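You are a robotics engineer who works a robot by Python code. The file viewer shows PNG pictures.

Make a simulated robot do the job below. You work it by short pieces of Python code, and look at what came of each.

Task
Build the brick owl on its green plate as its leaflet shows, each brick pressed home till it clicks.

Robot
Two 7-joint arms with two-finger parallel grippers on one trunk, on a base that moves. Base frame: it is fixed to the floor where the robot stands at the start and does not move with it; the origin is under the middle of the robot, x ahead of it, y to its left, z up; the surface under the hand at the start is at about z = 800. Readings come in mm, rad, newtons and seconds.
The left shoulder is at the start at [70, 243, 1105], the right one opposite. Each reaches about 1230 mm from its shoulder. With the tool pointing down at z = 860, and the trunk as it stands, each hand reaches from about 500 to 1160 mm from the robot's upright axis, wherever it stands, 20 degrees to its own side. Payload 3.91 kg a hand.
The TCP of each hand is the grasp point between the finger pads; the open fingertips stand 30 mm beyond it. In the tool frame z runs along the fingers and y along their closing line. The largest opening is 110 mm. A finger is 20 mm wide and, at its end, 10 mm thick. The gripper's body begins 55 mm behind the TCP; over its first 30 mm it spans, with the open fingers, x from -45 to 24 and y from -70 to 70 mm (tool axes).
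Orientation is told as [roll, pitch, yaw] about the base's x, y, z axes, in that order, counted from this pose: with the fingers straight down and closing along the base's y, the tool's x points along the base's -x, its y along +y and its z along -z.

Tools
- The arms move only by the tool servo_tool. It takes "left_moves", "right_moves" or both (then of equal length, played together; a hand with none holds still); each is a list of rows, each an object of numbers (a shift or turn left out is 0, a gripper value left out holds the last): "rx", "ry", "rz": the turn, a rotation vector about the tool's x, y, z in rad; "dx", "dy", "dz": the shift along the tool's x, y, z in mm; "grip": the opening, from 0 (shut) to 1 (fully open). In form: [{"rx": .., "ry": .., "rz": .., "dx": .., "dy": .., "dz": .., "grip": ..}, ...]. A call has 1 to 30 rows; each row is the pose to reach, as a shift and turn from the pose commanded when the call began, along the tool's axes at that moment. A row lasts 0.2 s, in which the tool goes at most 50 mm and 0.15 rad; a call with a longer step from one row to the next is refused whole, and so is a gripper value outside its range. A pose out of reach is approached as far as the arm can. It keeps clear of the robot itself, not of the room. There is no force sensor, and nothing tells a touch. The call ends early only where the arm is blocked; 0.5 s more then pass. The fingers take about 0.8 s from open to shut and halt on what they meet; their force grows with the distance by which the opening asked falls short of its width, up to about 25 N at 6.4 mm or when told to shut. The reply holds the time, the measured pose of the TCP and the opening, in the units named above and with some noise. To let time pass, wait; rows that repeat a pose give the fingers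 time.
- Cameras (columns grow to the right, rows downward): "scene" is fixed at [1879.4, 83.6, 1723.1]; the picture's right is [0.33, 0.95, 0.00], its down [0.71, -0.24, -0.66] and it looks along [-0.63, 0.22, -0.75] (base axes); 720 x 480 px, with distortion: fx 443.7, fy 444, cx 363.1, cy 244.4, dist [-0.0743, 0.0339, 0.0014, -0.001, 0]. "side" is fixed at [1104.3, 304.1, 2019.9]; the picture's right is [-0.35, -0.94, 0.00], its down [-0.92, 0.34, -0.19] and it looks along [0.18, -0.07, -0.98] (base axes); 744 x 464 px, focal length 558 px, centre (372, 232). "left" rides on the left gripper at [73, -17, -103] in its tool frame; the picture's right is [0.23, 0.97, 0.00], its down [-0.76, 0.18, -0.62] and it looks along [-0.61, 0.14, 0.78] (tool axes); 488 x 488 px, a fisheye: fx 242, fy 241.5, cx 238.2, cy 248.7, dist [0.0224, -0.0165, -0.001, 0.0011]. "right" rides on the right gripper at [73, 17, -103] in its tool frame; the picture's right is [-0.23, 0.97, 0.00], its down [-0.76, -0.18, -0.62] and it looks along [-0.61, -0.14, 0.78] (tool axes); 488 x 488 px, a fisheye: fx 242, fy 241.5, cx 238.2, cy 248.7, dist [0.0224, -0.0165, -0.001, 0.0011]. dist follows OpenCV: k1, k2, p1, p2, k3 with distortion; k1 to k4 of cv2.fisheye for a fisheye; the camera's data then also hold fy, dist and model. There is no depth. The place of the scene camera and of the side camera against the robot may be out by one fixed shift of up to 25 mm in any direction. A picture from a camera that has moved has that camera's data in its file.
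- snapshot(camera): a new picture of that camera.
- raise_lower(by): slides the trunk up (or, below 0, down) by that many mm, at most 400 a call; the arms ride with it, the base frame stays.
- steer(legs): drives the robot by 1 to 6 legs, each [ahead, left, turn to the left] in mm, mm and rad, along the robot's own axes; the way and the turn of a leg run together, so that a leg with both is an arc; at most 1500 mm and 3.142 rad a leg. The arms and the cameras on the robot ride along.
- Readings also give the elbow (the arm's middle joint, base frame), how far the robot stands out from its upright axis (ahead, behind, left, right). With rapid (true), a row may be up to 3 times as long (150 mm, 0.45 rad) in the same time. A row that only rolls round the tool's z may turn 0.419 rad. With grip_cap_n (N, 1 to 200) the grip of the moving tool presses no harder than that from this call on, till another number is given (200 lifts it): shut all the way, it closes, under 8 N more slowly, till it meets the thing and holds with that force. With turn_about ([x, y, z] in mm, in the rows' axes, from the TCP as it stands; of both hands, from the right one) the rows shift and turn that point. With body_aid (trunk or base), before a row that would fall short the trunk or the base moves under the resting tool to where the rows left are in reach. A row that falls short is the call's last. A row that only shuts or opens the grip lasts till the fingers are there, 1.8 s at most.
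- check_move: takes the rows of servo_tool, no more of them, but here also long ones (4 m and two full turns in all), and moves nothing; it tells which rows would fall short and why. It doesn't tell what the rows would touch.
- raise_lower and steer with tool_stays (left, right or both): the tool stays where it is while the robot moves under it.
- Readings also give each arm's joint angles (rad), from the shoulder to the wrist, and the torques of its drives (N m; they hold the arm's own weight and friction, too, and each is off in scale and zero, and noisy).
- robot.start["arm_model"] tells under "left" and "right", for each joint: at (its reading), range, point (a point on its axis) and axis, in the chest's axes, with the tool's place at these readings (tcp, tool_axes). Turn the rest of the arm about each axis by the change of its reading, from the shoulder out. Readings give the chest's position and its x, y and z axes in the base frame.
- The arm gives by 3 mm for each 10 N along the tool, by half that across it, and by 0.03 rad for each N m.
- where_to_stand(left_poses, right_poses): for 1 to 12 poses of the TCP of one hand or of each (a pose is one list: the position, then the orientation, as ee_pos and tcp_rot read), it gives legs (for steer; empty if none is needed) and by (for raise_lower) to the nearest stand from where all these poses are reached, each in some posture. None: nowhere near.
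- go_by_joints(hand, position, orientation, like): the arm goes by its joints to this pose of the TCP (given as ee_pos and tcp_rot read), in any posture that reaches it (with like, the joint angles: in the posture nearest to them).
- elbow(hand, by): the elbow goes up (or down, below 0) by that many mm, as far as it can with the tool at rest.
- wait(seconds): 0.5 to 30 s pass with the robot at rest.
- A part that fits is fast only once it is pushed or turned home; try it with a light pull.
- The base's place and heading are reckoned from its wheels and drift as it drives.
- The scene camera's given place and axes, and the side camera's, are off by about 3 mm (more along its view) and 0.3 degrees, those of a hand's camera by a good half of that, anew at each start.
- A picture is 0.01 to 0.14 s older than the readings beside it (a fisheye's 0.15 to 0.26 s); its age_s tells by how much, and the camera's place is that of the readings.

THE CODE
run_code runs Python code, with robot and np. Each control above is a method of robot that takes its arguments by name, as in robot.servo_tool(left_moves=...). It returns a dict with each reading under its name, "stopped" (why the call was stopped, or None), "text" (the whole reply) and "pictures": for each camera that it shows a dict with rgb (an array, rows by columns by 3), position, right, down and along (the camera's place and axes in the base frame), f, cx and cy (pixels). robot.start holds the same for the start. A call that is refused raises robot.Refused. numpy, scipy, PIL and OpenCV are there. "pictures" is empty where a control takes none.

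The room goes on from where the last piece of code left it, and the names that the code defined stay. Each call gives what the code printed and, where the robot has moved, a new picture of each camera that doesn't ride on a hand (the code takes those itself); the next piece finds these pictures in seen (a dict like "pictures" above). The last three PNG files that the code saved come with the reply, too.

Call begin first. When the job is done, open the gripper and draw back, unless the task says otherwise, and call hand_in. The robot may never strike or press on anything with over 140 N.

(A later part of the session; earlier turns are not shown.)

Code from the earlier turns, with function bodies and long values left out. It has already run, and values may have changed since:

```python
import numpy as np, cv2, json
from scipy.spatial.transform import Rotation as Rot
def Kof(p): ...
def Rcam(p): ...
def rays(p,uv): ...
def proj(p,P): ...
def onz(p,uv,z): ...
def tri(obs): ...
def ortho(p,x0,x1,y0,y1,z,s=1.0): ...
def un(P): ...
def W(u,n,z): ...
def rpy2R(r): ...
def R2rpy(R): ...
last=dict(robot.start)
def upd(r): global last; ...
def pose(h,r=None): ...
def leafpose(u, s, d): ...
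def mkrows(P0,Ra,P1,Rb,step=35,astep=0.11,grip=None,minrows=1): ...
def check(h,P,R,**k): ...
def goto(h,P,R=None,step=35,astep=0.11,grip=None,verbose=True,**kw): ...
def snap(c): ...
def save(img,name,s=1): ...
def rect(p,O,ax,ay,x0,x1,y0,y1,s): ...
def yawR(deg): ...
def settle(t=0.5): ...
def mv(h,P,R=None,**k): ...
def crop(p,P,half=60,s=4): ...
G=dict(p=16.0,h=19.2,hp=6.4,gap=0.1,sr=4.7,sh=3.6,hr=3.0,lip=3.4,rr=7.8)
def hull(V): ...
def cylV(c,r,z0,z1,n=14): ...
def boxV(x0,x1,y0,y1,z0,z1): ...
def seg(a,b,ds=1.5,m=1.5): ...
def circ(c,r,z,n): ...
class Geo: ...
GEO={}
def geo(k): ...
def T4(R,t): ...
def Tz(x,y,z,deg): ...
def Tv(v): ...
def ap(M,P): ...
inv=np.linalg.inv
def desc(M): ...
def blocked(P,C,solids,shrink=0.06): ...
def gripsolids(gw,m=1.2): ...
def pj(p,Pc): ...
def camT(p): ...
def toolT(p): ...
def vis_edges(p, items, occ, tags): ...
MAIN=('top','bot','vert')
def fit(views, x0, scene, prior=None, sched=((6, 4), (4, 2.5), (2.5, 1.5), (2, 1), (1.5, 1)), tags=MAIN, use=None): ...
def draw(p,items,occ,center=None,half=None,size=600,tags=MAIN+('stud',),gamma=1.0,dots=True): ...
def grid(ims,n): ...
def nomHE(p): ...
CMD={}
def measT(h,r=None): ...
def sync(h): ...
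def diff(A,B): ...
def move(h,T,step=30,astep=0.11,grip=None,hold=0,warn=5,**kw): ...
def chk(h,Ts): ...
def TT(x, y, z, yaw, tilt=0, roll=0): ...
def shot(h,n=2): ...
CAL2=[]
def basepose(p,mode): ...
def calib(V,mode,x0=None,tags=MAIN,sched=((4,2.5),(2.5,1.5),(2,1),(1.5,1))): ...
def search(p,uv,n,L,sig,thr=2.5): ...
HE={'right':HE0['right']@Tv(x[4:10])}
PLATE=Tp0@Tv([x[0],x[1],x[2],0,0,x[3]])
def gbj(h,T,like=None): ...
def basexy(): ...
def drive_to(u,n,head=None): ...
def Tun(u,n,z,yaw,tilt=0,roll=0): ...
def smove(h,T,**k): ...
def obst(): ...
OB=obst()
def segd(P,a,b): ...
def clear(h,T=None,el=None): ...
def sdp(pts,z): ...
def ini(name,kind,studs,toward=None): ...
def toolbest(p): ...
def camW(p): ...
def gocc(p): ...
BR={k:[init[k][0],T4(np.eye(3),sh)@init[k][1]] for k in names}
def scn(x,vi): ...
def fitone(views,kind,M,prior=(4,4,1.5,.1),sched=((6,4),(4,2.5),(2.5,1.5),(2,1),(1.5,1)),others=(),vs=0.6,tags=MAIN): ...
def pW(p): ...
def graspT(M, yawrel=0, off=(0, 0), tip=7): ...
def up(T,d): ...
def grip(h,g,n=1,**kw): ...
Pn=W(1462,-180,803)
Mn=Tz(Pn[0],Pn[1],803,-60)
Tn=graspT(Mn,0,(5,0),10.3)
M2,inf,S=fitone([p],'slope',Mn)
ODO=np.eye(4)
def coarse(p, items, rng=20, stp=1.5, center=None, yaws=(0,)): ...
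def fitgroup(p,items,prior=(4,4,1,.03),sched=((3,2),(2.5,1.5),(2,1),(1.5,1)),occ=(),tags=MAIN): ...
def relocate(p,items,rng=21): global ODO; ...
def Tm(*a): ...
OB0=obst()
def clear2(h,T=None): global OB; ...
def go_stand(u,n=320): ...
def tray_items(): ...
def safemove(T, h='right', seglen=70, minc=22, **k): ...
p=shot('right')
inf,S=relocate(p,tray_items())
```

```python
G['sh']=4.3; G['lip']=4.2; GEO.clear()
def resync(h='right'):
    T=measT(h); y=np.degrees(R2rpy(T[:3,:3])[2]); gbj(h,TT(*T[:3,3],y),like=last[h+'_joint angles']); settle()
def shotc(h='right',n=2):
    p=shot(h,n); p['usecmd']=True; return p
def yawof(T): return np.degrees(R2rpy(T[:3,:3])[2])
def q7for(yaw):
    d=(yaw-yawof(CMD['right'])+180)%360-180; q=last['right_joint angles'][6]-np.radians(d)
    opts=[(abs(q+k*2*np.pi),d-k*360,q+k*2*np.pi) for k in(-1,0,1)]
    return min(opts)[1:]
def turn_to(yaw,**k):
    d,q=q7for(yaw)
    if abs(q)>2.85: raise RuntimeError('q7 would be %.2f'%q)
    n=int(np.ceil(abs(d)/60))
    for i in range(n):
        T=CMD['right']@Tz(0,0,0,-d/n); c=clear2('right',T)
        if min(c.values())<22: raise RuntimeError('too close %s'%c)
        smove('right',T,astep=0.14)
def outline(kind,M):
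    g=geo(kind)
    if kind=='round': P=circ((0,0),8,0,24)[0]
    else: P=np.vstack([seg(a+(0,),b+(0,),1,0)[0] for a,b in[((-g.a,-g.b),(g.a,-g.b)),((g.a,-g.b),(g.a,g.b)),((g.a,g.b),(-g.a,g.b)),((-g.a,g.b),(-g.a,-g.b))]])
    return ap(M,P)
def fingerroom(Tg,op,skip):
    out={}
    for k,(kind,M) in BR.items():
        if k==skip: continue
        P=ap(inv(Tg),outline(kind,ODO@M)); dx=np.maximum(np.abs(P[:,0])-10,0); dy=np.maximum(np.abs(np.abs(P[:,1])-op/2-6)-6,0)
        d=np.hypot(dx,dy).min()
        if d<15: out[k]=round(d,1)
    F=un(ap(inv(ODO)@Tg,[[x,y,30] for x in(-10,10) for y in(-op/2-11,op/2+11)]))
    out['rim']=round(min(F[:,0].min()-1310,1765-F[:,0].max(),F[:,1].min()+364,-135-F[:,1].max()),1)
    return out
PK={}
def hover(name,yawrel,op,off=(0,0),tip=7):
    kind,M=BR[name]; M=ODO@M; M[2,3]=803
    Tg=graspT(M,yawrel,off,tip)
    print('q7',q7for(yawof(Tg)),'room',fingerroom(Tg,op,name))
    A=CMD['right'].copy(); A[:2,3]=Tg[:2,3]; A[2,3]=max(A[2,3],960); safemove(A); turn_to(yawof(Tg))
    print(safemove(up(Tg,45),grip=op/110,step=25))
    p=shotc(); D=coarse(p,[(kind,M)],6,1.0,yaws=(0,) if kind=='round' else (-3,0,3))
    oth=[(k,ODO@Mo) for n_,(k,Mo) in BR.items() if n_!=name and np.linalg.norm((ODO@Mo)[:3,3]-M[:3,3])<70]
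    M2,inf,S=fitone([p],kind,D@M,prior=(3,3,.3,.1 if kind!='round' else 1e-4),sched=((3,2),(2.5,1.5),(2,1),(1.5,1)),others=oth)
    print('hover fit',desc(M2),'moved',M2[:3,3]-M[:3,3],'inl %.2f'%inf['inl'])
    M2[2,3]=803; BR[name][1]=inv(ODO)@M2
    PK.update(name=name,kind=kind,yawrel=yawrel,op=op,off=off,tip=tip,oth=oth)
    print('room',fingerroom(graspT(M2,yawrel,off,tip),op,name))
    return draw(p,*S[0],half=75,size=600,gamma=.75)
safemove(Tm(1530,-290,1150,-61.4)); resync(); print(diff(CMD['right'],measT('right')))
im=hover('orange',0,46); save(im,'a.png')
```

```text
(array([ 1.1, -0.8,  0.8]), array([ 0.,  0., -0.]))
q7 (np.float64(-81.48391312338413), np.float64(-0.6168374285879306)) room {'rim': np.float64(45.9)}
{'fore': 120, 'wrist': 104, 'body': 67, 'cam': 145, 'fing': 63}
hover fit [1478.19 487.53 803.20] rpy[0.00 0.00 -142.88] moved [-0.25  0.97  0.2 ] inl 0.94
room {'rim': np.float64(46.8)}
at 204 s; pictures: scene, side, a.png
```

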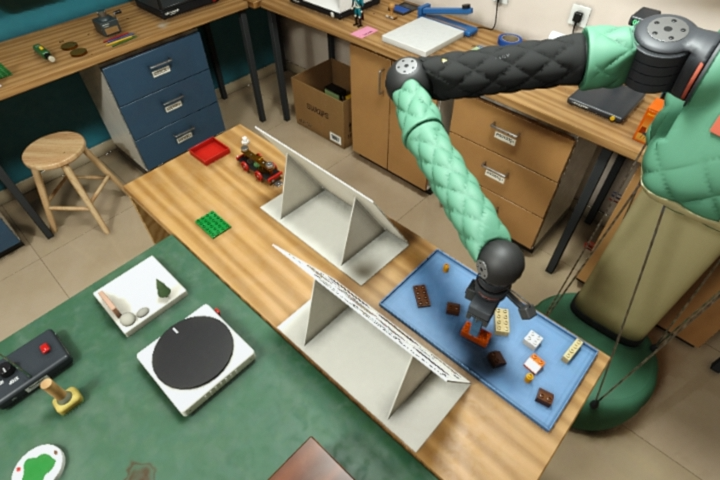

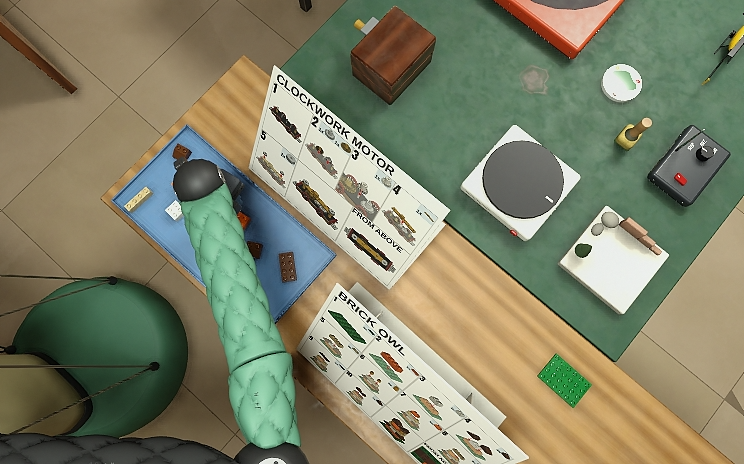

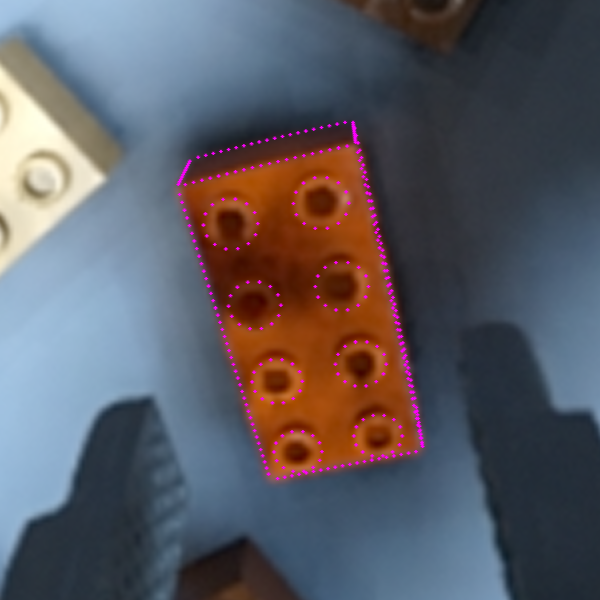

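```python
def fithand(ps,kind,H0,prior=(1.5,.7,.7,.01,.02,.015),sched=((3,2),(2.5,1.5),(2,1),(1.5,1)),occ=None,tags=MAIN):
    # H: tool<-brick. deviations are taken in the tool's axes about the brick's middle
    Hi=inv(HE['right']); c=ap(H0,[0,0,geo(kind).h/2]); Tc=T4(np.eye(3),c)
    Hf=lambda x:Tc@Tv(x)@inv(Tc)@H0
    scn=lambda x,vi:([(geo(kind),Hi@Hf(x))],gocc(ps[vi])+(occ or []))
    x,inf=fit(ps,np.zeros(6),scn,prior=prior,sched=sched,tags=tags)
    return Hf(x),inf,scn(x,0)
def hdesc(H):
    Hn=T4(yawR(PK['yawrel']),[0,0,0]); rv=Rot.from_matrix(H[:3,:3]@Hn[:3,:3]).as_rotvec(degrees=True)
    return 'pos %s rot(deg, tool axes) %s'%(H[:3,3],rv)
def grasp(cap=None):
    name,kind=PK['name'],PK['kind']; M=ODO@BR[name][1]; Tg=graspT(M,PK['yawrel'],PK['off'],PK['tip'])
    top=geo(kind).h+4.5-PK['tip']+3
    safemove(up(Tg,top),step=10); p=shotc()
    M2,inf,S=fitone([p],kind,M,prior=(2,2,.3,.05 if kind!='round' else 1e-4),sched=((3,2),(2,1),(1.5,1)),others=PK['oth'])
    print('pre fit moved',M2[:3,3]-M[:3,3],'inl %.2f'%inf['inl']); im0=draw(p,*S[0],half=65,size=500,gamma=.75)
    if np.linalg.norm(M2[:2,3]-M[:2,3])>2.5 or inf['inl']<0.5: save(im0,'a.png'); raise RuntimeError('brick not where expected')
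    M2[2,3]=803; Tg=graspT(M2,PK['yawrel'],PK['off'],PK['tip'])
    safemove(Tg,step=6); p=shotc(); print('at grasp',diff(CMD['right'],measT('right'))[0])
    H0=inv(Tg)@M2
    H1,inf,S=fithand([p],kind,H0,prior=(1.5,1.5,.5,.002,.002,.02 if kind!='round' else 1e-4)); print('open  ',hdesc(H1),'inl %.2f'%inf['inl'])
    grip('right',0,**({} if cap is None else dict(grip_cap_n=cap))); settle(); print('width',last['right_grip_width'])
    safemove(up(Tg,8),step=4); safemove(up(Tg,60),step=20); p=shotc(n=3); PK['pic']=p
    H1[1,3]=H0[1,3]
    H2,inf,S=fithand([p],kind,H1,prior=(1.5,1,.5,.004,.01,.015 if kind!='round' else 1e-4)); print('lifted',hdesc(H2),'inl %.2f'%inf['inl'],'width',p['gw'],'sd',inf['sd'])
    PK['H']=H2; PK['H1']=H1; PK['H0']=H0
    if p['gw']>10: BR.pop(name)
    return np.hstack([cv2.resize(im0,(700,700)),draw(p,*S,half=65,size=700,gamma=.75)])
save(grasp(),'a.png')
```

```text
pre fit moved [-0.2  -0.25  0.51] inl 0.86
at grasp [-0.7  -0.17 -0.1 ]
open   pos [ 0.99  0.46 35.69] rot(deg, tool axes) [ 0.02 -0.06  0.  ] inl 0.91
width 30.9
lifted pos [ 1.01 -0.01 35.16] rot(deg, tool axes) [0.06 0.01 0.36] inl 0.98 width 30.9 sd [0.13 0.09 0.26 0.   0.   0.  ]
at 210 s; pictures: scene, side, a.png
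```

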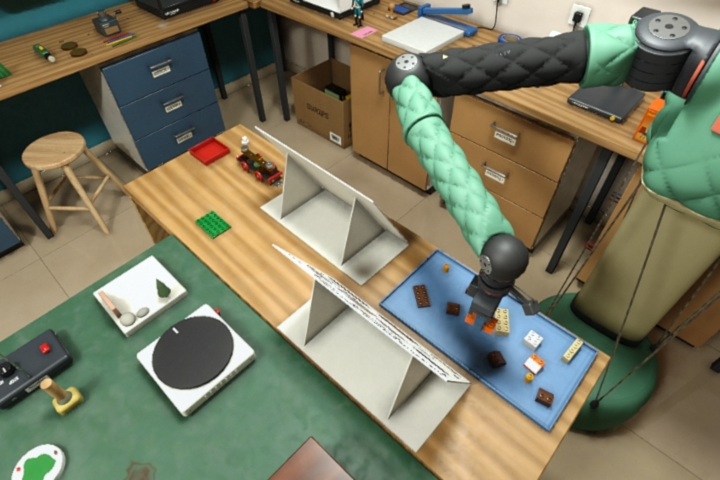

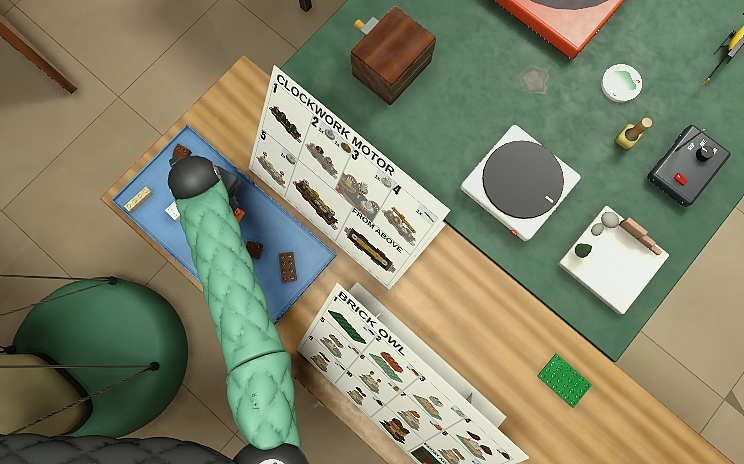

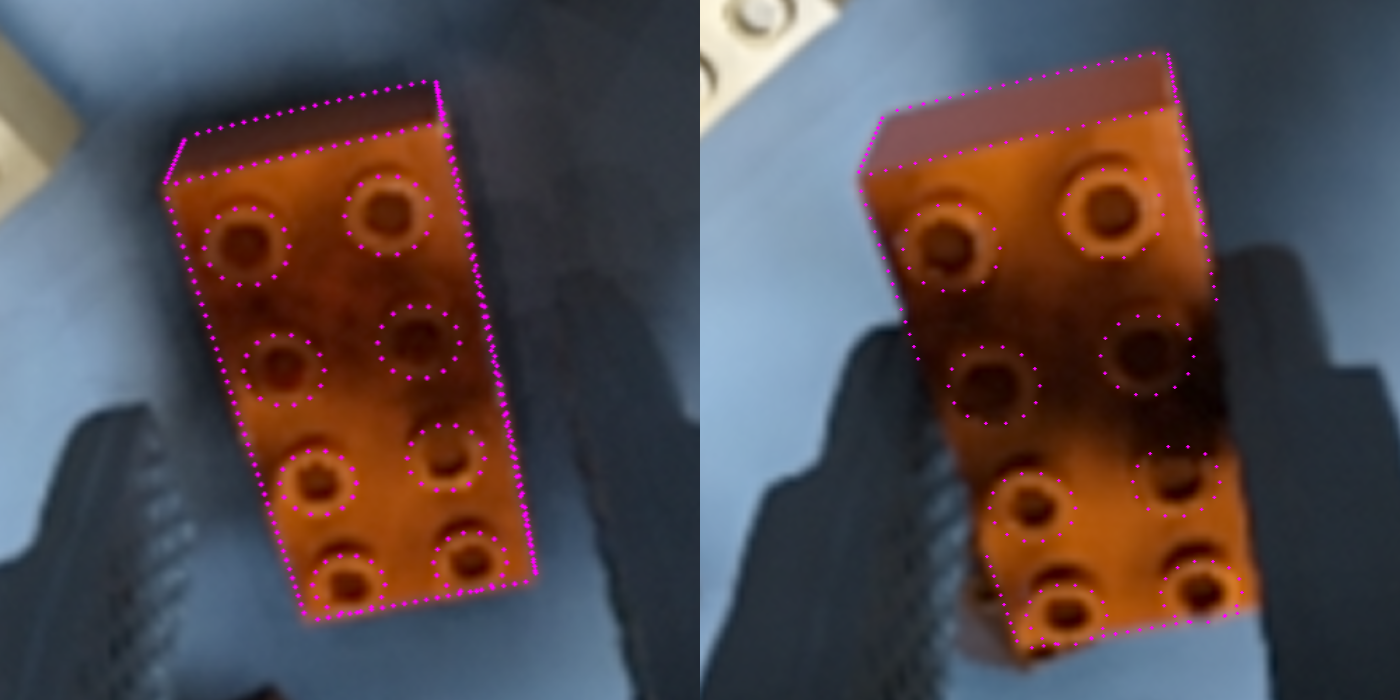

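```python
p=PK['pic']
for GAM in(1.0,1.4,2.2):
  for tags in(MAIN,('hole',),('stud',),('hole','stud')):
    H,inf,S=fithand([p],'b24',PK['H'],prior=(3,3,5,.003,.003,.02),sched=((2,1.5),(2,1),(1.5,1)),tags=tags); print(GAM,tags,hdesc(H),'%.2f %.2f'%(inf['inl'],inf['med']),inf['sd'][:3])
GAM=1.4
# radii of stud and hole
def radial(p,M,kind,occ):
    g=geo(kind); out={}
    for tg in('hole','stud'):
        e=vis_edges(p,[(g,M)],occ,(tg,))[0]; d,w=search(p,e['uv'],e['n'],1.5,1.2)
        c=g.studs[np.argmin(np.linalg.norm(e['P'][:,None,:2]-g.studs[None],axis=2),1)]
        rv=np.c_[e['P'][:,:2]-c,np.zeros(len(c))]; rv/=np.linalg.norm(rv,axis=1)[:,None]
        k=((pj(p,ap(M,e['P']+0.1*rv))-e['uv'])*e['n']).sum(1)/0.1
        out[tg]=round(float(np.median((d/k)[w>0.3])),2)
    return out
print(radial(p,inv(HE['right'])@H,'b24',gocc(p)))
for q in[CAL2[i] for i in(1,8,9,10,11,12)]:
    q['usecmd']=True; o=[]
    for tags in(MAIN,('hole',),('stud',)):
        M,inf,S=fitone([q],'base',PLATE,prior=(3,3,5,.05),sched=((2.5,1.5),(2,1),(1.5,1)),tags=tags); o.append(M[:3,3]-PLATE[:3,3])
    print(*o,radial(q,S[0][0][0][1],'base',gocc(q)))
```

```text
1.0 ('top', 'bot', 'vert') pos [ 1.12  0.03 34.97] rot(deg, tool axes) [0.09 0.05 0.52] 0.98 0.17 [0.13 0.1  0.31]
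1.0 ('hole',) pos [ 1.44 -0.12 34.52] rot(deg, tool axes) [ 0.06 -0.    0.16] 0.77 0.32 [0.34 0.14 0.56]
1.0 ('stud',) pos [ 1.36 -0.17 34.71] rot(deg, tool axes) [0.06 0.01 0.16] 0.86 0.19 [0.3  0.12 0.49]
1.0 ('hole', 'stud') pos [ 1.39 -0.14 34.63] rot(deg, tool axes) [ 0.06 -0.    0.15] 0.82 0.25 [0.24 0.1  0.38]
1.4 ('top', 'bot', 'vert') pos [ 1.1   0.01 34.93] rot(deg, tool axes) [0.08 0.04 0.36] 0.98 0.16 [0.13 0.1  0.29]
1.4 ('hole',) pos [ 1.51 -0.06 34.35] rot(deg, tool axes) [ 0.05 -0.    0.12] 0.79 0.25 [0.33 0.13 0.54]
1.4 ('stud',) pos [ 1.36 -0.12 34.67] rot(deg, tool axes) [0.06 0.01 0.14] 0.89 0.18 [0.3  0.12 0.48]
1.4 ('hole', 'stud') pos [ 1.43 -0.09 34.53] rot(deg, tool axes) [ 0.05 -0.    0.13] 0.87 0.21 [0.24 0.1  0.37]
2.2 ('top', 'bot', 'vert') pos [ 1.09 -0.02 34.83] rot(deg, tool axes) [0.08 0.06 0.14] 0.94 0.15 [0.13 0.1  0.29]
2.2 ('hole',) pos [ 1.54  0.02 34.27] rot(deg, tool axes) [0.04 0.   0.12] 0.87 0.16 [0.32 0.12 0.51]
2.2 ('stud',) pos [ 1.35 -0.07 34.59] rot(deg, tool axes) [0.06 0.   0.2 ] 0.86 0.23 [0.31 0.13 0.48]
2.2 ('hole', 'stud') pos [ 1.46 -0.01 34.4 ] rot(deg, tool axes) [ 0.04 -0.    0.15] 0.88 0.19 [0.24 0.09 0.37]
{'hole': -0.13, 'stud': -0.05}
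[ 0.84  0.31 -0.11] [0.81 0.41 0.07] [ 0.18 -0.25 -2.15] {'hole': 0.16, 'stud': -0.19}
[-0.35 -0.42 -0.09] [-0.36 -0.12  0.35] [-0.37 -0.18  0.38] {'hole': -0.15, 'stud': -0.02}
[-0.08 -0.19  0.2 ] [-0.15  0.07  0.56] [-0.19 -0.15  0.25] {'hole': -0.14, 'stud': -0.01}
[-0.29  0.31  0.07] [-0.29  0.63  0.44] [-0.39  0.39  0.09] {'hole': -0.1, 'stud': -0.01}
[-0.45  0.15  0.15] [-0.49  0.45  0.68] [-0.5   0.25  0.35] {'hole': -0.12, 'stud': 0.01}
[ 0.07 -0.06  0.67] [0.48 0.06 1.43] [ 0.19 -0.04  0.81] {'hole': -0.1, 'stud': -0.06}
at 210 s; pictures: none, as the robot has not moved
```

```python
G['hr']=2.88; G['sr']=4.68; GEO.clear(); GAM=1.6; ALL=MAIN+('stud','hole')
TRZ=804.3
H,inf,S=fithand([PK['pic']],'b24',PK['H'],prior=(3,3,3,.003,.005,.02),sched=((2,1.5),(2,1),(1.5,1)),tags=ALL); PK['H']=H; print(hdesc(H))
# the plate in the map frame, from the first look at this stand
PLATE=Tz(899.5,-45,800,27.2)
BUILT=[('base',np.eye(4))]
def struct(P=None):
    P=PLATE if P is None else P
    return [(k,P@M) for k,M in BUILT]
def to_high():
    A=CMD['right'].copy(); A[2,3]=1000; 
    if CMD['right'][2,3]<995: safemove(A)
    B,h=basexy(); b=un(B)[0]; P=W(b[0]-200,b[1]-700,1230); A=CMD['right'].copy(); A[2,3]=1230; A[:2,3]=(A[:2,3]+P[:2])/2; safemove(A); A=A.copy(); A[:3,3]=P; safemove(A)
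def heldocc():
    return [(geo(PK['kind']).solids,inv(HE['right'])@PK['H'])] if 'H' in PK else []
_gocc=gocc
HELD=[False]
def gocc(p):
    return _gocc(p)+(heldocc() if HELD[0] and p['hand']=='right' else [])
_fithand=fithand
def fithand(*a,**k):
    s=HELD[0]; HELD[0]=False
    try: return _fithand(*a,**k)
    finally: HELD[0]=s
HELD[0]=True
to_high(); go_stand(850,320); resync()
T=Tm(725,-475,980,-152.8); print(safemove(up(T,150)),safemove(T),un(last['right_elbow']),last['right_joint angles'])
p=shotc(); inf,S=relocate(p,struct())
save(draw(p,*S,half=110,size=800,tags=MAIN),'a.png')
```

```text
pos [ 1.08 -0.03 34.96] rot(deg, tool axes) [-0.   -0.09  0.21]
base [872.31 323.96] -63.31
{'fore': 267, 'wrist': 188, 'body': 166, 'cam': 234, 'fing': 155} {'fore': 171, 'wrist': 152, 'body': 117, 'cam': 169, 'fing': 179} [[ 307.38 -173.86 1226.9 ]] [1.415, 0.651, -1.578, 1.721, -1.712, 1.487, -0.499]
relocate: shift [-13.7   -7.55   0.  ] dz -0.3 yaw -1.21 inl 0.99
at 229 s; pictures: scene, side, a.png
```

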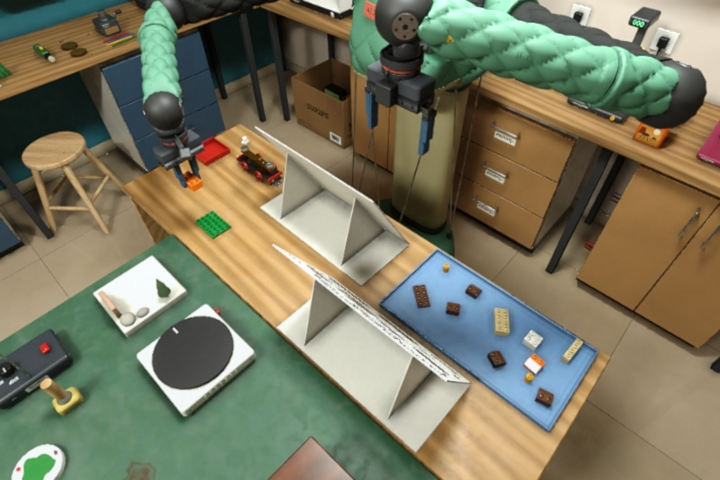

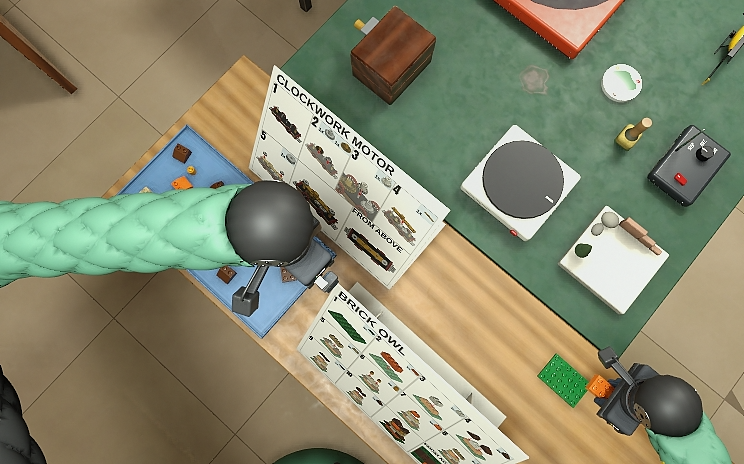

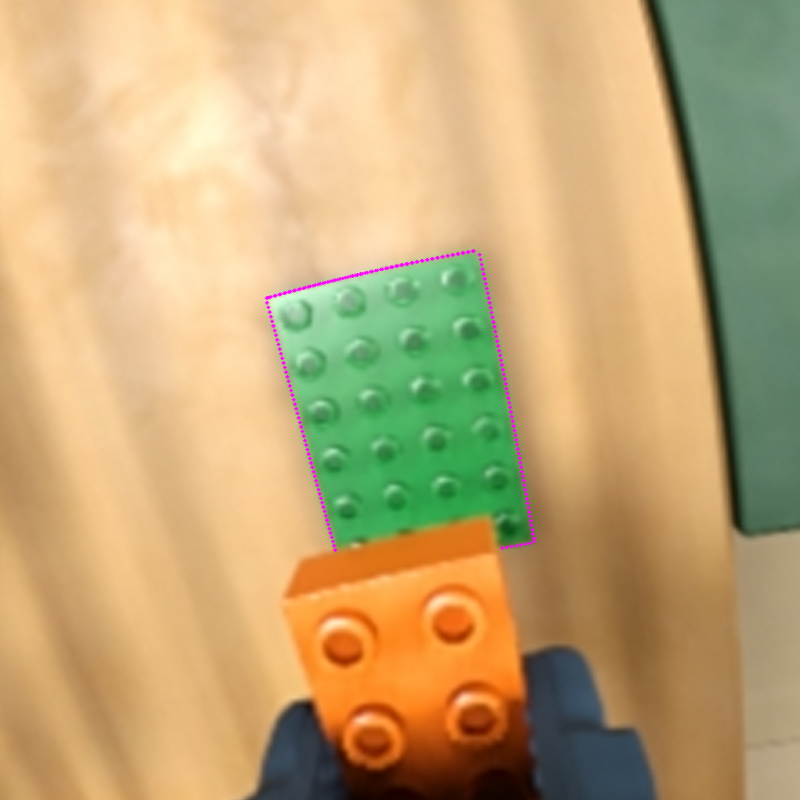

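```python
PL=[None]
def look(p,Mrel=None,hprior=(.7,.5,.5,.003,.006,.008),sprior=(2,2,1.0,.002,.002,.015),held=True,sched=((3,2),(2,1.2),(1.5,1))):
    # fits the structure (and the held brick) in one picture; returns tool<-plate and tool<-brick
    Hi=inv(HE['right']); Tb=toolbest(p); S0=inv(Tb)@PL[0]
    Ws=lambda x:inv(Tb)@T4(Rot.from_rotvec(x[3:6]).as_matrix(),Tb[:3,3]+x[:3])@T4(np.eye(3),-Tb[:3,3])@PL[0]
    if held:
        H0=PK['H']; c=ap(H0,[0,0,geo(PK['kind']).h/2]); Tc=T4(np.eye(3),c); Hf=lambda x:Tc@Tv(x[6:12])@inv(Tc)@H0
        hp=list(hprior)
        if PK['kind']=='round': hp[5]=1e-4
    def scn(x,vi):
        A=Hi@Ws(x); it=[(geo(k),A@M) for k,M in BUILT]
        if held: it.append((geo(PK['kind']),Hi@Hf(x)))
        return it,_gocc(p)
    x,inf=fit([p],np.zeros(12 if held else 6),scn,prior=list(sprior)+(hp if held else []),sched=sched,tags=ALL)
    o=dict(S=Ws(x),inf=inf,scn=scn(x,0),Tb=Tb,x=x,p=p)
    if held:
        o['H']=Hf(x)
        if Mrel is not None:
            E=inv(o['S']@Mrel)@o['H']; E=T4(Mrel[:3,:3],[0,0,0])@E@T4(Mrel[:3,:3].T,[0,0,0])
            o['e']=E[:3,3]; o['er']=Rot.from_matrix(E[:3,:3]).as_rotvec(degrees=True)
    return o
def rep(o,lab=''):
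    print(lab,'err(plate axes)',o['e'],'rot',o['er'],'| H',o['H'][:3,3],'| inl %.2f'%o['inf']['inl'],'plate',(o['Tb']@o['S'])[:3,3])
def level(M):
    return Tz(M[0,3],M[1,3],M[2,3],np.degrees(np.arctan2(M[1,0],M[0,0])))
def show(o,half=85,size=750,**k):
    c=pj(o['p'],ap(inv(HE['right']),[[5,0,32]]))[0]
    return draw(o['p'],*o['scn'],center=c,half=half,size=size,gamma=.75,**k)
def approach(Mrel,hs=(45,20)):
    PK['Mrel']=Mrel
    for hgt in hs:
        T=up(PL[0]@Mrel,hgt)@inv(PK['H']); safemove(T,step=15)
        p=shotc(); o=look(p,Mrel); rep(o,'h%d'%hgt)
        if o['inf']['inl']<0.6: save(show(o),'a.png'); raise RuntimeError('bad fit')
        PL[0]=level(o['Tb']@o['S']); PK['H']=o['H']
    return o
def align(hgt=7.0,n=5,tol=0.2,bias=(0,0)):
    Mrel=PK['Mrel']; T=up(PL[0]@Mrel,hgt)@inv(PK['H']); move('right',T,step=6)
    for i in range(n):
        p=shotc(); o=look(p,Mrel); rep(o,'align')
        if o['inf']['inl']<0.6: save(show(o),'a.png'); raise RuntimeError('bad fit')
        PL[0]=level(o['Tb']@o['S']); e=o['e']-np.r_[bias,hgt]; yw=o['er'][2] if PK['kind']!='round' else 0
        if np.hypot(*e[:2])<tol and abs(yw)<0.3: break
        if i==n-1: break
        c=(CMD['right']@o['H'])[:3,3]; d=-PL[0][:3,:3]@(e*[1,1,0.7 if abs(e[2])>0.6 else 0])
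        T=Tz(*(c+d),-yw if abs(yw)>0.15 else 0)@T4(np.eye(3),-c)@CMD['right']; move('right',T,minr=0) if False else move('right',T)
    PK['o']=o
    return o
PL[0]=ODO@PLATE
o=approach(Tz(0,0,6.4,0) if abs((yawof(PL[0]@inv(PK['H']))-yawof(CMD['right'])+180)%360-180)<90 else Tz(0,0,6.4,180))
im=show(o)
o=align(); save(np.hstack([im,show(o)]),'a.png')
print(last['right_joint torques'],diff(CMD['right'],measT('right')))
```

```text
h45 err(plate axes) [ 1.19 -0.68 43.54] rot [0.07 0.23 0.29] | H [ 1.07 -0.15 35.15] | inl 0.88 plate [878.47 -45.83 800.63]
h20 err(plate axes) [ 0.31 -1.07 20.37] rot [0.02 0.22 0.35] | H [ 1.   -0.16 35.2 ] | inl 0.91 plate [878.54 -45.36 800.48]
align err(plate axes) [0.06 0.45 6.77] rot [-0.12  0.1  -0.15] | H [ 0.95 -0.17 35.2 ] | inl 0.92 plate [878.76 -46.36 800.25]
align err(plate axes) [0.1  0.32 6.75] rot [-0.12  0.09 -0.13] | H [ 0.96 -0.17 35.2 ] | inl 0.92 plate [878.75 -46.47 800.32]
align err(plate axes) [-0.2  -0.86  6.85] rot [-0.09  0.09 -0.17] | H [ 0.97 -0.17 35.19] | inl 0.91 plate [878.52 -45.38 800.51]
align err(plate axes) [ 0.18 -0.    6.93] rot [-0.06  0.19  0.38] | H [ 0.96 -0.17 35.19] | inl 0.92 plate [878.63 -45.76 800.35]
align err(plate axes) [ 0.41 -0.19  6.44] rot [-0.    0.14 -0.12] | H [ 0.97 -0.17 35.21] | inl 0.90 plate [878.35 -45.3  800.51]
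[39.23, 4.32, 13.15, 5.23, 0.33, -0.39, -0.31] (array([ 0.69,  0.9 , -0.67]), array([-0.,  0., -0.]))
at 238 s; pictures: scene, side, a.png
```

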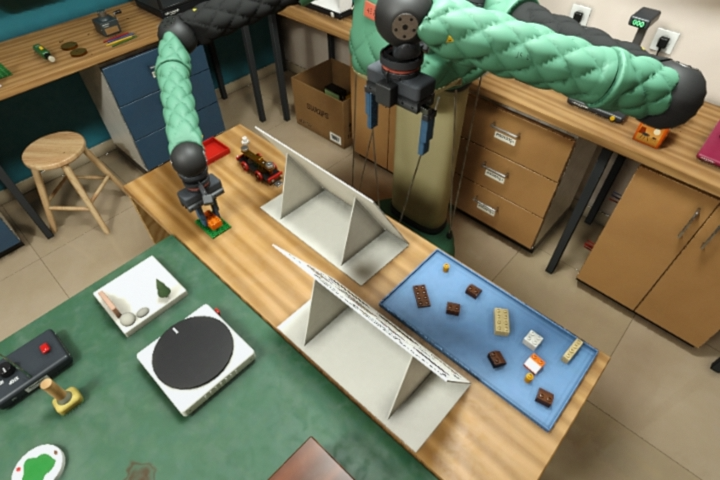

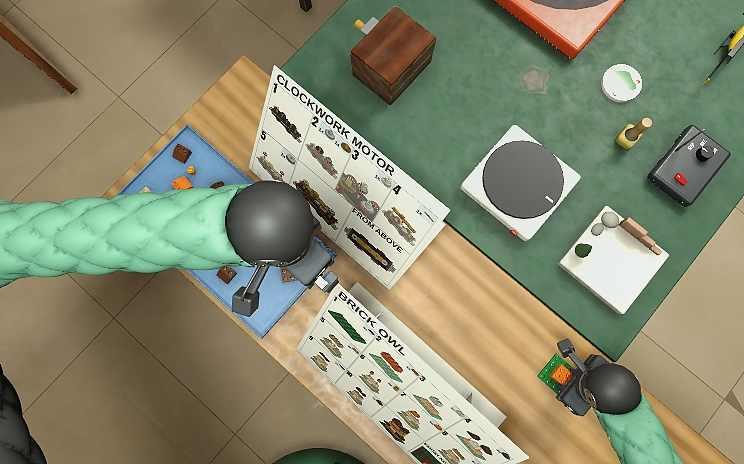

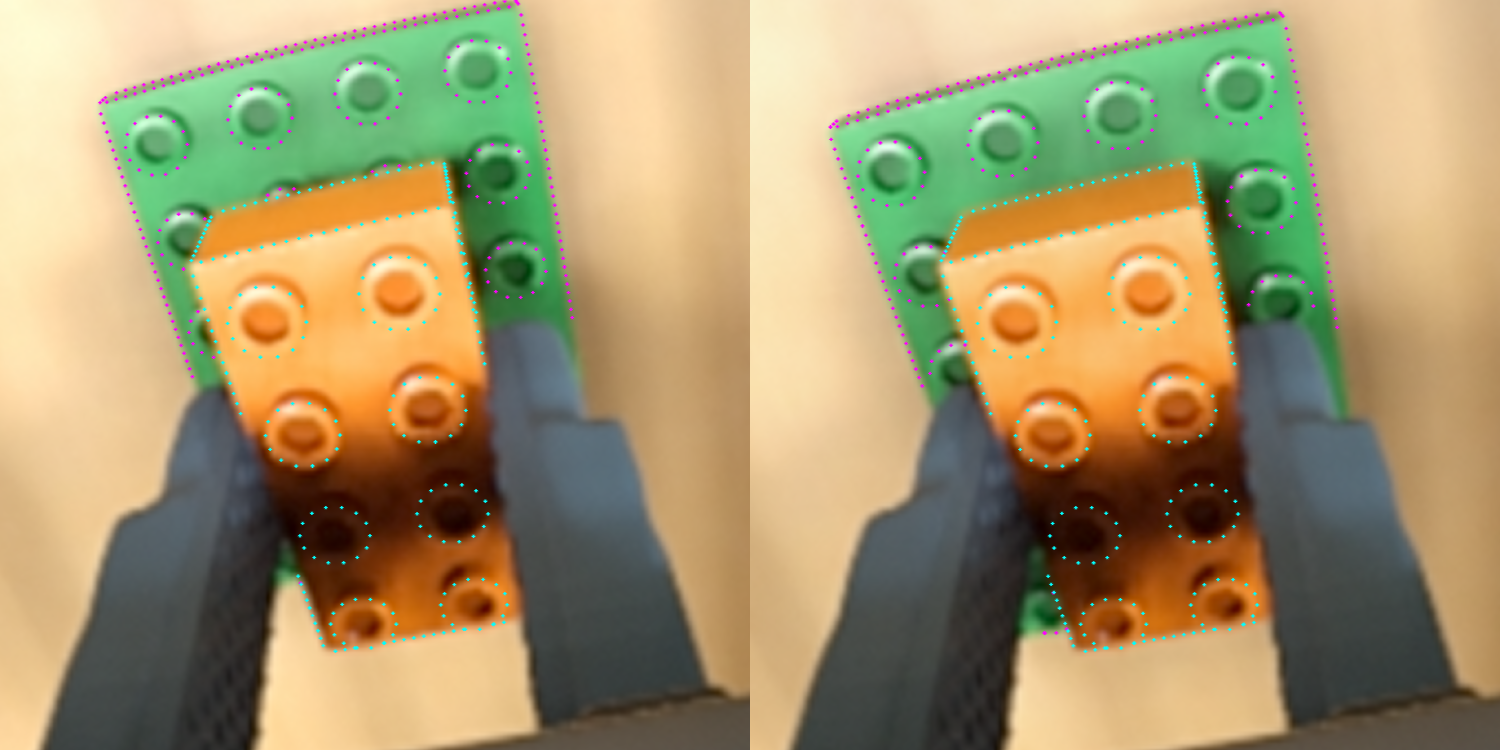

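```python
def jac(h,r):
    m=robot.start['arm_model'][h]; q=np.array(r[h+'_joint angles']); Rc=np.array(r['chest axes']).T
    T=np.eye(4); ax=[];pt=[]
    for i in range(7):
        a=np.array(m['axis'][i]); p_=np.array(m['point'][i]); ax.append(T[:3,:3]@a); pt.append(ap(T,p_))
        R=Rot.from_rotvec(a/np.linalg.norm(a)*(q[i]-m['at'][i])).as_matrix(); T=T@T4(R,p_-R@p_)
    tcp=ap(T,m['tcp'])
    return np.array([Rc@np.cross(a,(tcp-p_)/1000) for a,p_ in zip(ax,pt)])
def force(t0,r=None):
    r=r or last; J=jac('right',r); dt=np.array(r['right_joint torques'])-t0
    w=np.array([1,1,1,1,3,3,3.]); return -np.linalg.lstsq(J*w[:,None],dt*w,rcond=None)[0]
def startpress():
    PK['T0']=CMD['right'].copy(); PK['e0']=PK['o']['e'].copy(); PK['t0']=np.mean([settle()['right_joint torques'] for i in range(2)],0); PK['d']=0
def down(d,dxy=(0,0),step=1.5):
    T=T4(np.eye(3),PL[0][:3,:3]@np.r_[dxy,-d])@CMD['right']; PK['d']+=d
    move('right',T,step=step,warn=30)
    p=shot('right'); lag=measT('right')[2,3]-CMD['right'][2,3]
    o=look(p,PK['Mrel'],hprior=(.7,.5,1.0,.006,.02,.01)); PK['H']=o['H']; PK['o']=o; PL[0]=level(o['Tb']@o['S'])
    print('cmd h %.1f lag %.1f'%(PK['e0'][2]-PK['d'],lag),'err',o['e'],'rot',o['er'],'H',o['H'][:3,3],'inl %.2f'%o['inf']['inl'],'F',force(PK['t0']).round(0))
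    return o
startpress()
ims=[]
for d,dxy in[(1.2,(-0.2,0.1)),(1.2,(0,0)),(1.2,(0,0)),(1.5,(0,0)),(1.5,(0,0)),(1.5,(0,0))]:
    o=down(d,dxy); ims.append(show(o,size=500,tags=MAIN))
save(grid(ims,3),'a.png')
```

```text
cmd h 5.2 lag -0.2 err [-0.24  0.26  5.92] rot [-0.01  0.26 -0.1 ] H [ 0.93 -0.18 35.25] inl 0.90 F [-0.  1. -2.]
cmd h 4.0 lag 0.1 err [-1.    0.11  5.4 ] rot [-0.04  0.28  0.05] H [ 0.89 -0.19 35.28] inl 0.72 F [ 1. -1. -1.]
cmd h 2.8 lag 0.1 err [0.2  1.03 4.25] rot [ 0.04  0.45 -0.12] H [ 0.9  -0.18 35.25] inl 0.90 F [ 1.  0. -1.]
cmd h 1.3 lag 1.5 err [0.17 1.01 4.06] rot [ 0.01  0.55 -0.14] H [ 0.87 -0.2  35.29] inl 0.90 F [-1.  0.  1.]
cmd h -0.2 lag 3.0 err [0.16 1.01 3.93] rot [-0.08  0.42 -0.13] H [ 0.9  -0.2  35.28] inl 0.90 F [0. 2. 7.]
cmd h -1.7 lag 4.4 err [0.15 0.97 3.95] rot [-0.24  0.7  -0.11] H [ 0.9  -0.19 35.27] inl 0.90 F [-1.  2.  9.]
at 245 s; pictures: scene, side, a.png
```

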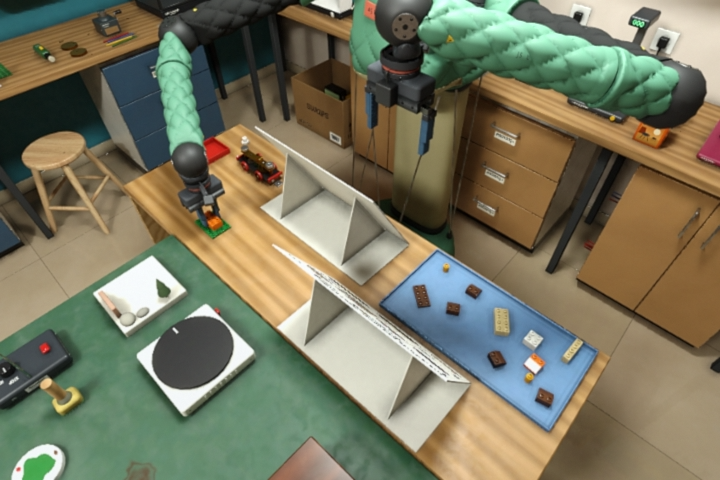

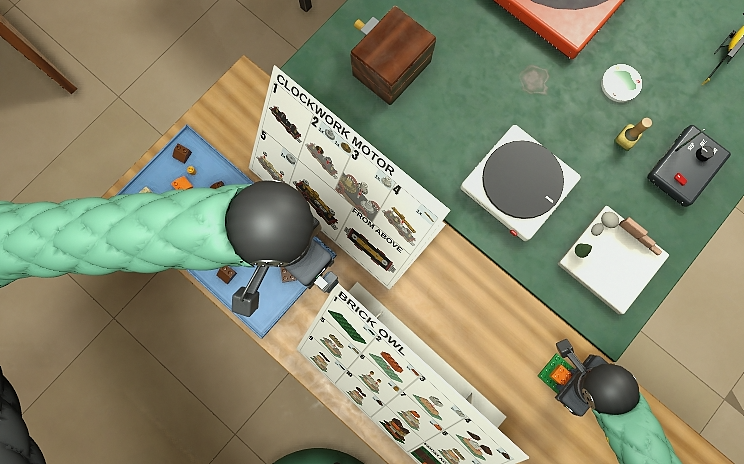

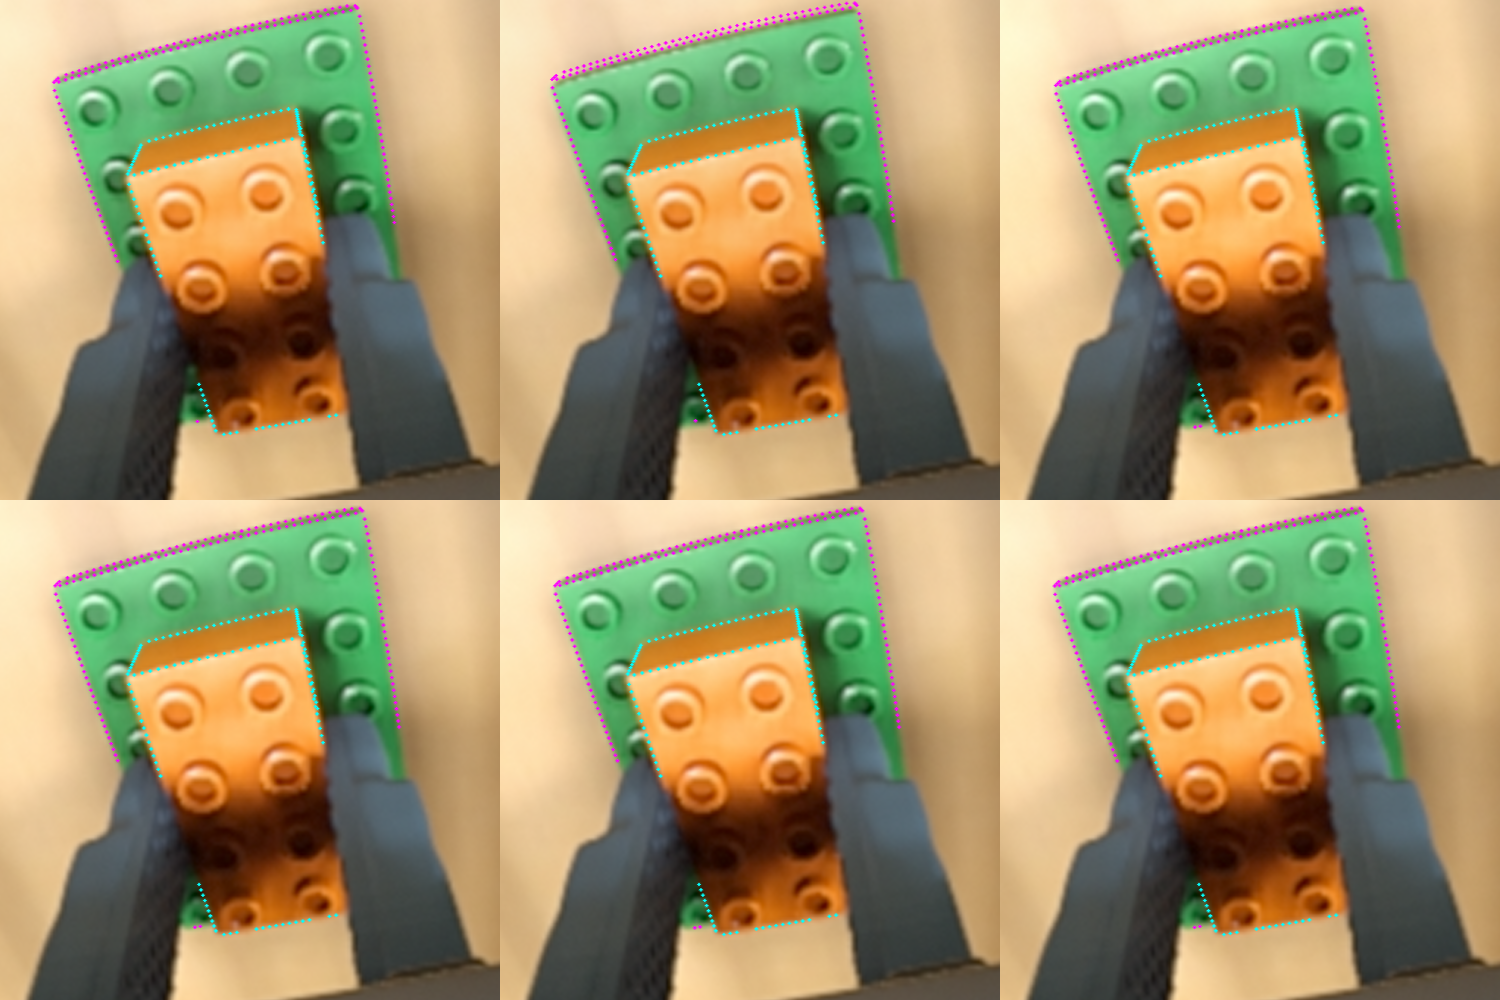

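```python
_look=look
def look(p,Mrel=None,**k):
    best=_look(p,Mrel,**k)
    if best['inf']['inl']<0.86:
        P0=PL[0].copy(); xt=toolbest(p)[:3,0]; yt=toolbest(p)[:3,1]
        for d in(xt*1.2,-xt*1.2,yt*1.2,-yt*1.2):
            PL[0]=T4(np.eye(3),d)@P0; o=_look(p,Mrel,**k)
            if o['inf']['inl']*o['inf']['n']>best['inf']['inl']*best['inf']['n']*1.01: best=o
        PL[0]=P0
    return best
o=down(-5.5); o=down(0,(-0.1,-0.6))
```

```text
cmd h 3.8 lag 0.9 err [0.33 0.93 4.8 ] rot [ 0.    0.34 -0.13] H [ 0.92 -0.18 35.25] inl 0.90 F [-1.  1.  1.]
cmd h 3.8 lag 0.9 err [0.32 0.85 4.64] rot [-0.01  0.33 -0.09] H [ 0.92 -0.17 35.25] inl 0.90 F [1. 0. 1.]
at 247 s; pictures: scene, side
```

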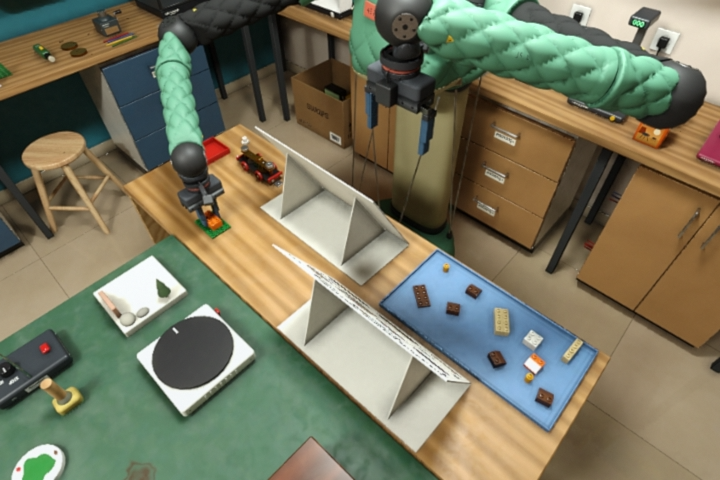

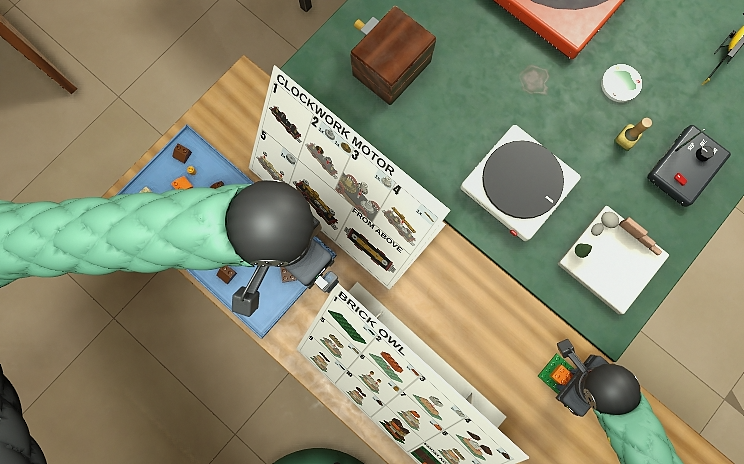

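```python
for i in range(5):
    e=PK['o']['e']
    if np.hypot(*e[:2])<0.25: break
    d=-e[:2]*0.7; d*=min(1,0.5/np.linalg.norm(d))
    print('shift',d); o=down(0,d)
```

```text
shift [-0.18 -0.47]
cmd h 3.8 lag -0.5 err [-0.2  -0.07  4.18] rot [ 0.01  0.38 -0.08] H [ 0.89 -0.17 35.27] inl 0.90 F [-0.  0.  1.]
at 248 s; pictures: scene, side
```

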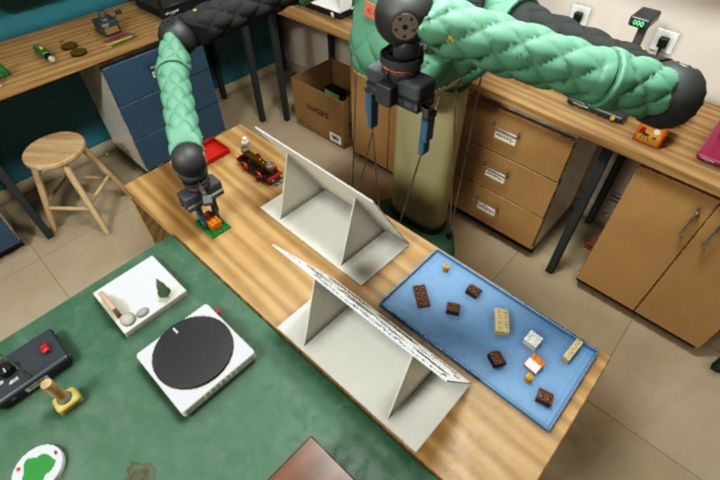

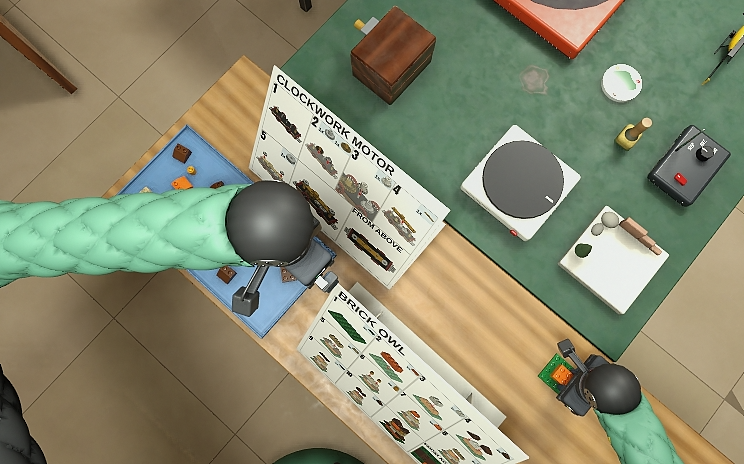

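```python
for d in(1.0,1.2,1.5,1.5,1.5): o=down(d)
save(show(o),'a.png')
```

```text
cmd h 2.8 lag -0.3 err [-0.33  0.14  3.67] rot [-0.01  0.33  0.03] H [ 0.88 -0.17 35.29] inl 0.90 F [-0. -1. -0.]
cmd h 1.6 lag 0.5 err [-0.33  0.11  3.2 ] rot [-0.02  0.36  0.  ] H [ 0.88 -0.17 35.29] inl 0.90 F [ 1. -1.  3.]
cmd h 0.1 lag 1.5 err [-0.31  0.12  3.07] rot [-0.12  0.34  0.  ] H [ 0.89 -0.17 35.27] inl 0.90 F [ 0. -0.  2.]
cmd h -1.4 lag 2.9 err [-0.34  0.12  2.94] rot [-0.11  0.32  0.  ] H [ 0.87 -0.19 35.32] inl 0.89 F [ 1. -0.  4.]
cmd h -2.9 lag 4.2 err [-0.3   0.11  2.8 ] rot [ 0.09  0.46 -0.04] H [ 0.88 -0.2  35.29] inl 0.88 F [-3.  4. 10.]
at 254 s; pictures: scene, side, a.png
```

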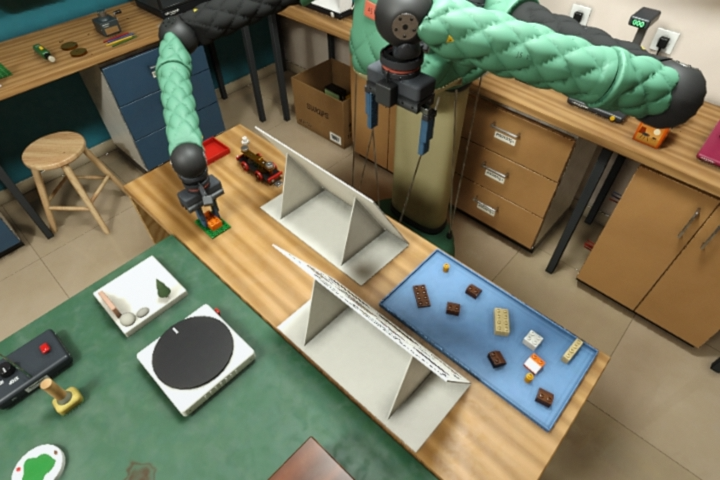

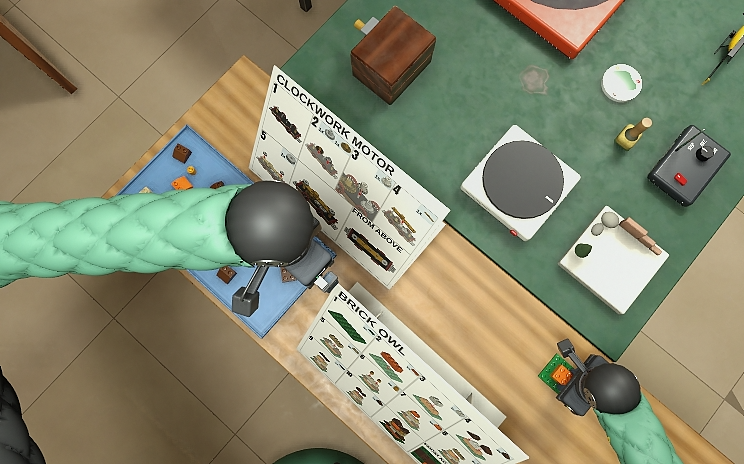

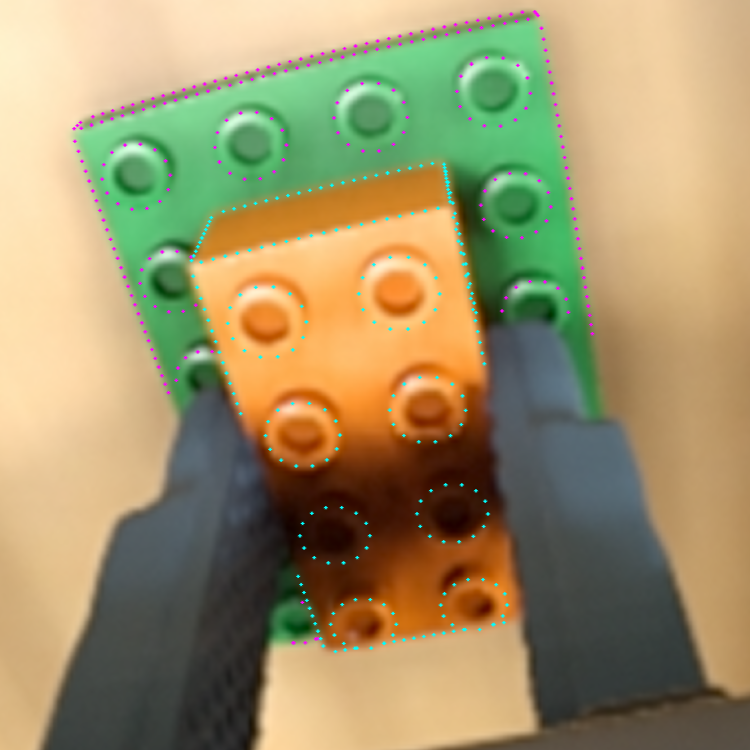

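```python
for d in(2,2,2,2):
    o=down(d)
    if o['e'][2]<0.8: break
save(show(o),'a.png')
```

```text
cmd h -4.9 lag 6.0 err [-0.29  0.1   2.61] rot [ 0.21  0.51 -0.04] H [ 0.89 -0.21 35.25] inl 0.90 F [-4.  2. 13.]
cmd h -6.9 lag 6.9 err [-0.3   0.08  0.74] rot [0.18 0.52 0.01] H [ 0.87 -0.22 35.26] inl 0.89 F [-4.  3. 13.]
at 256 s; pictures: scene, side, a.png
```

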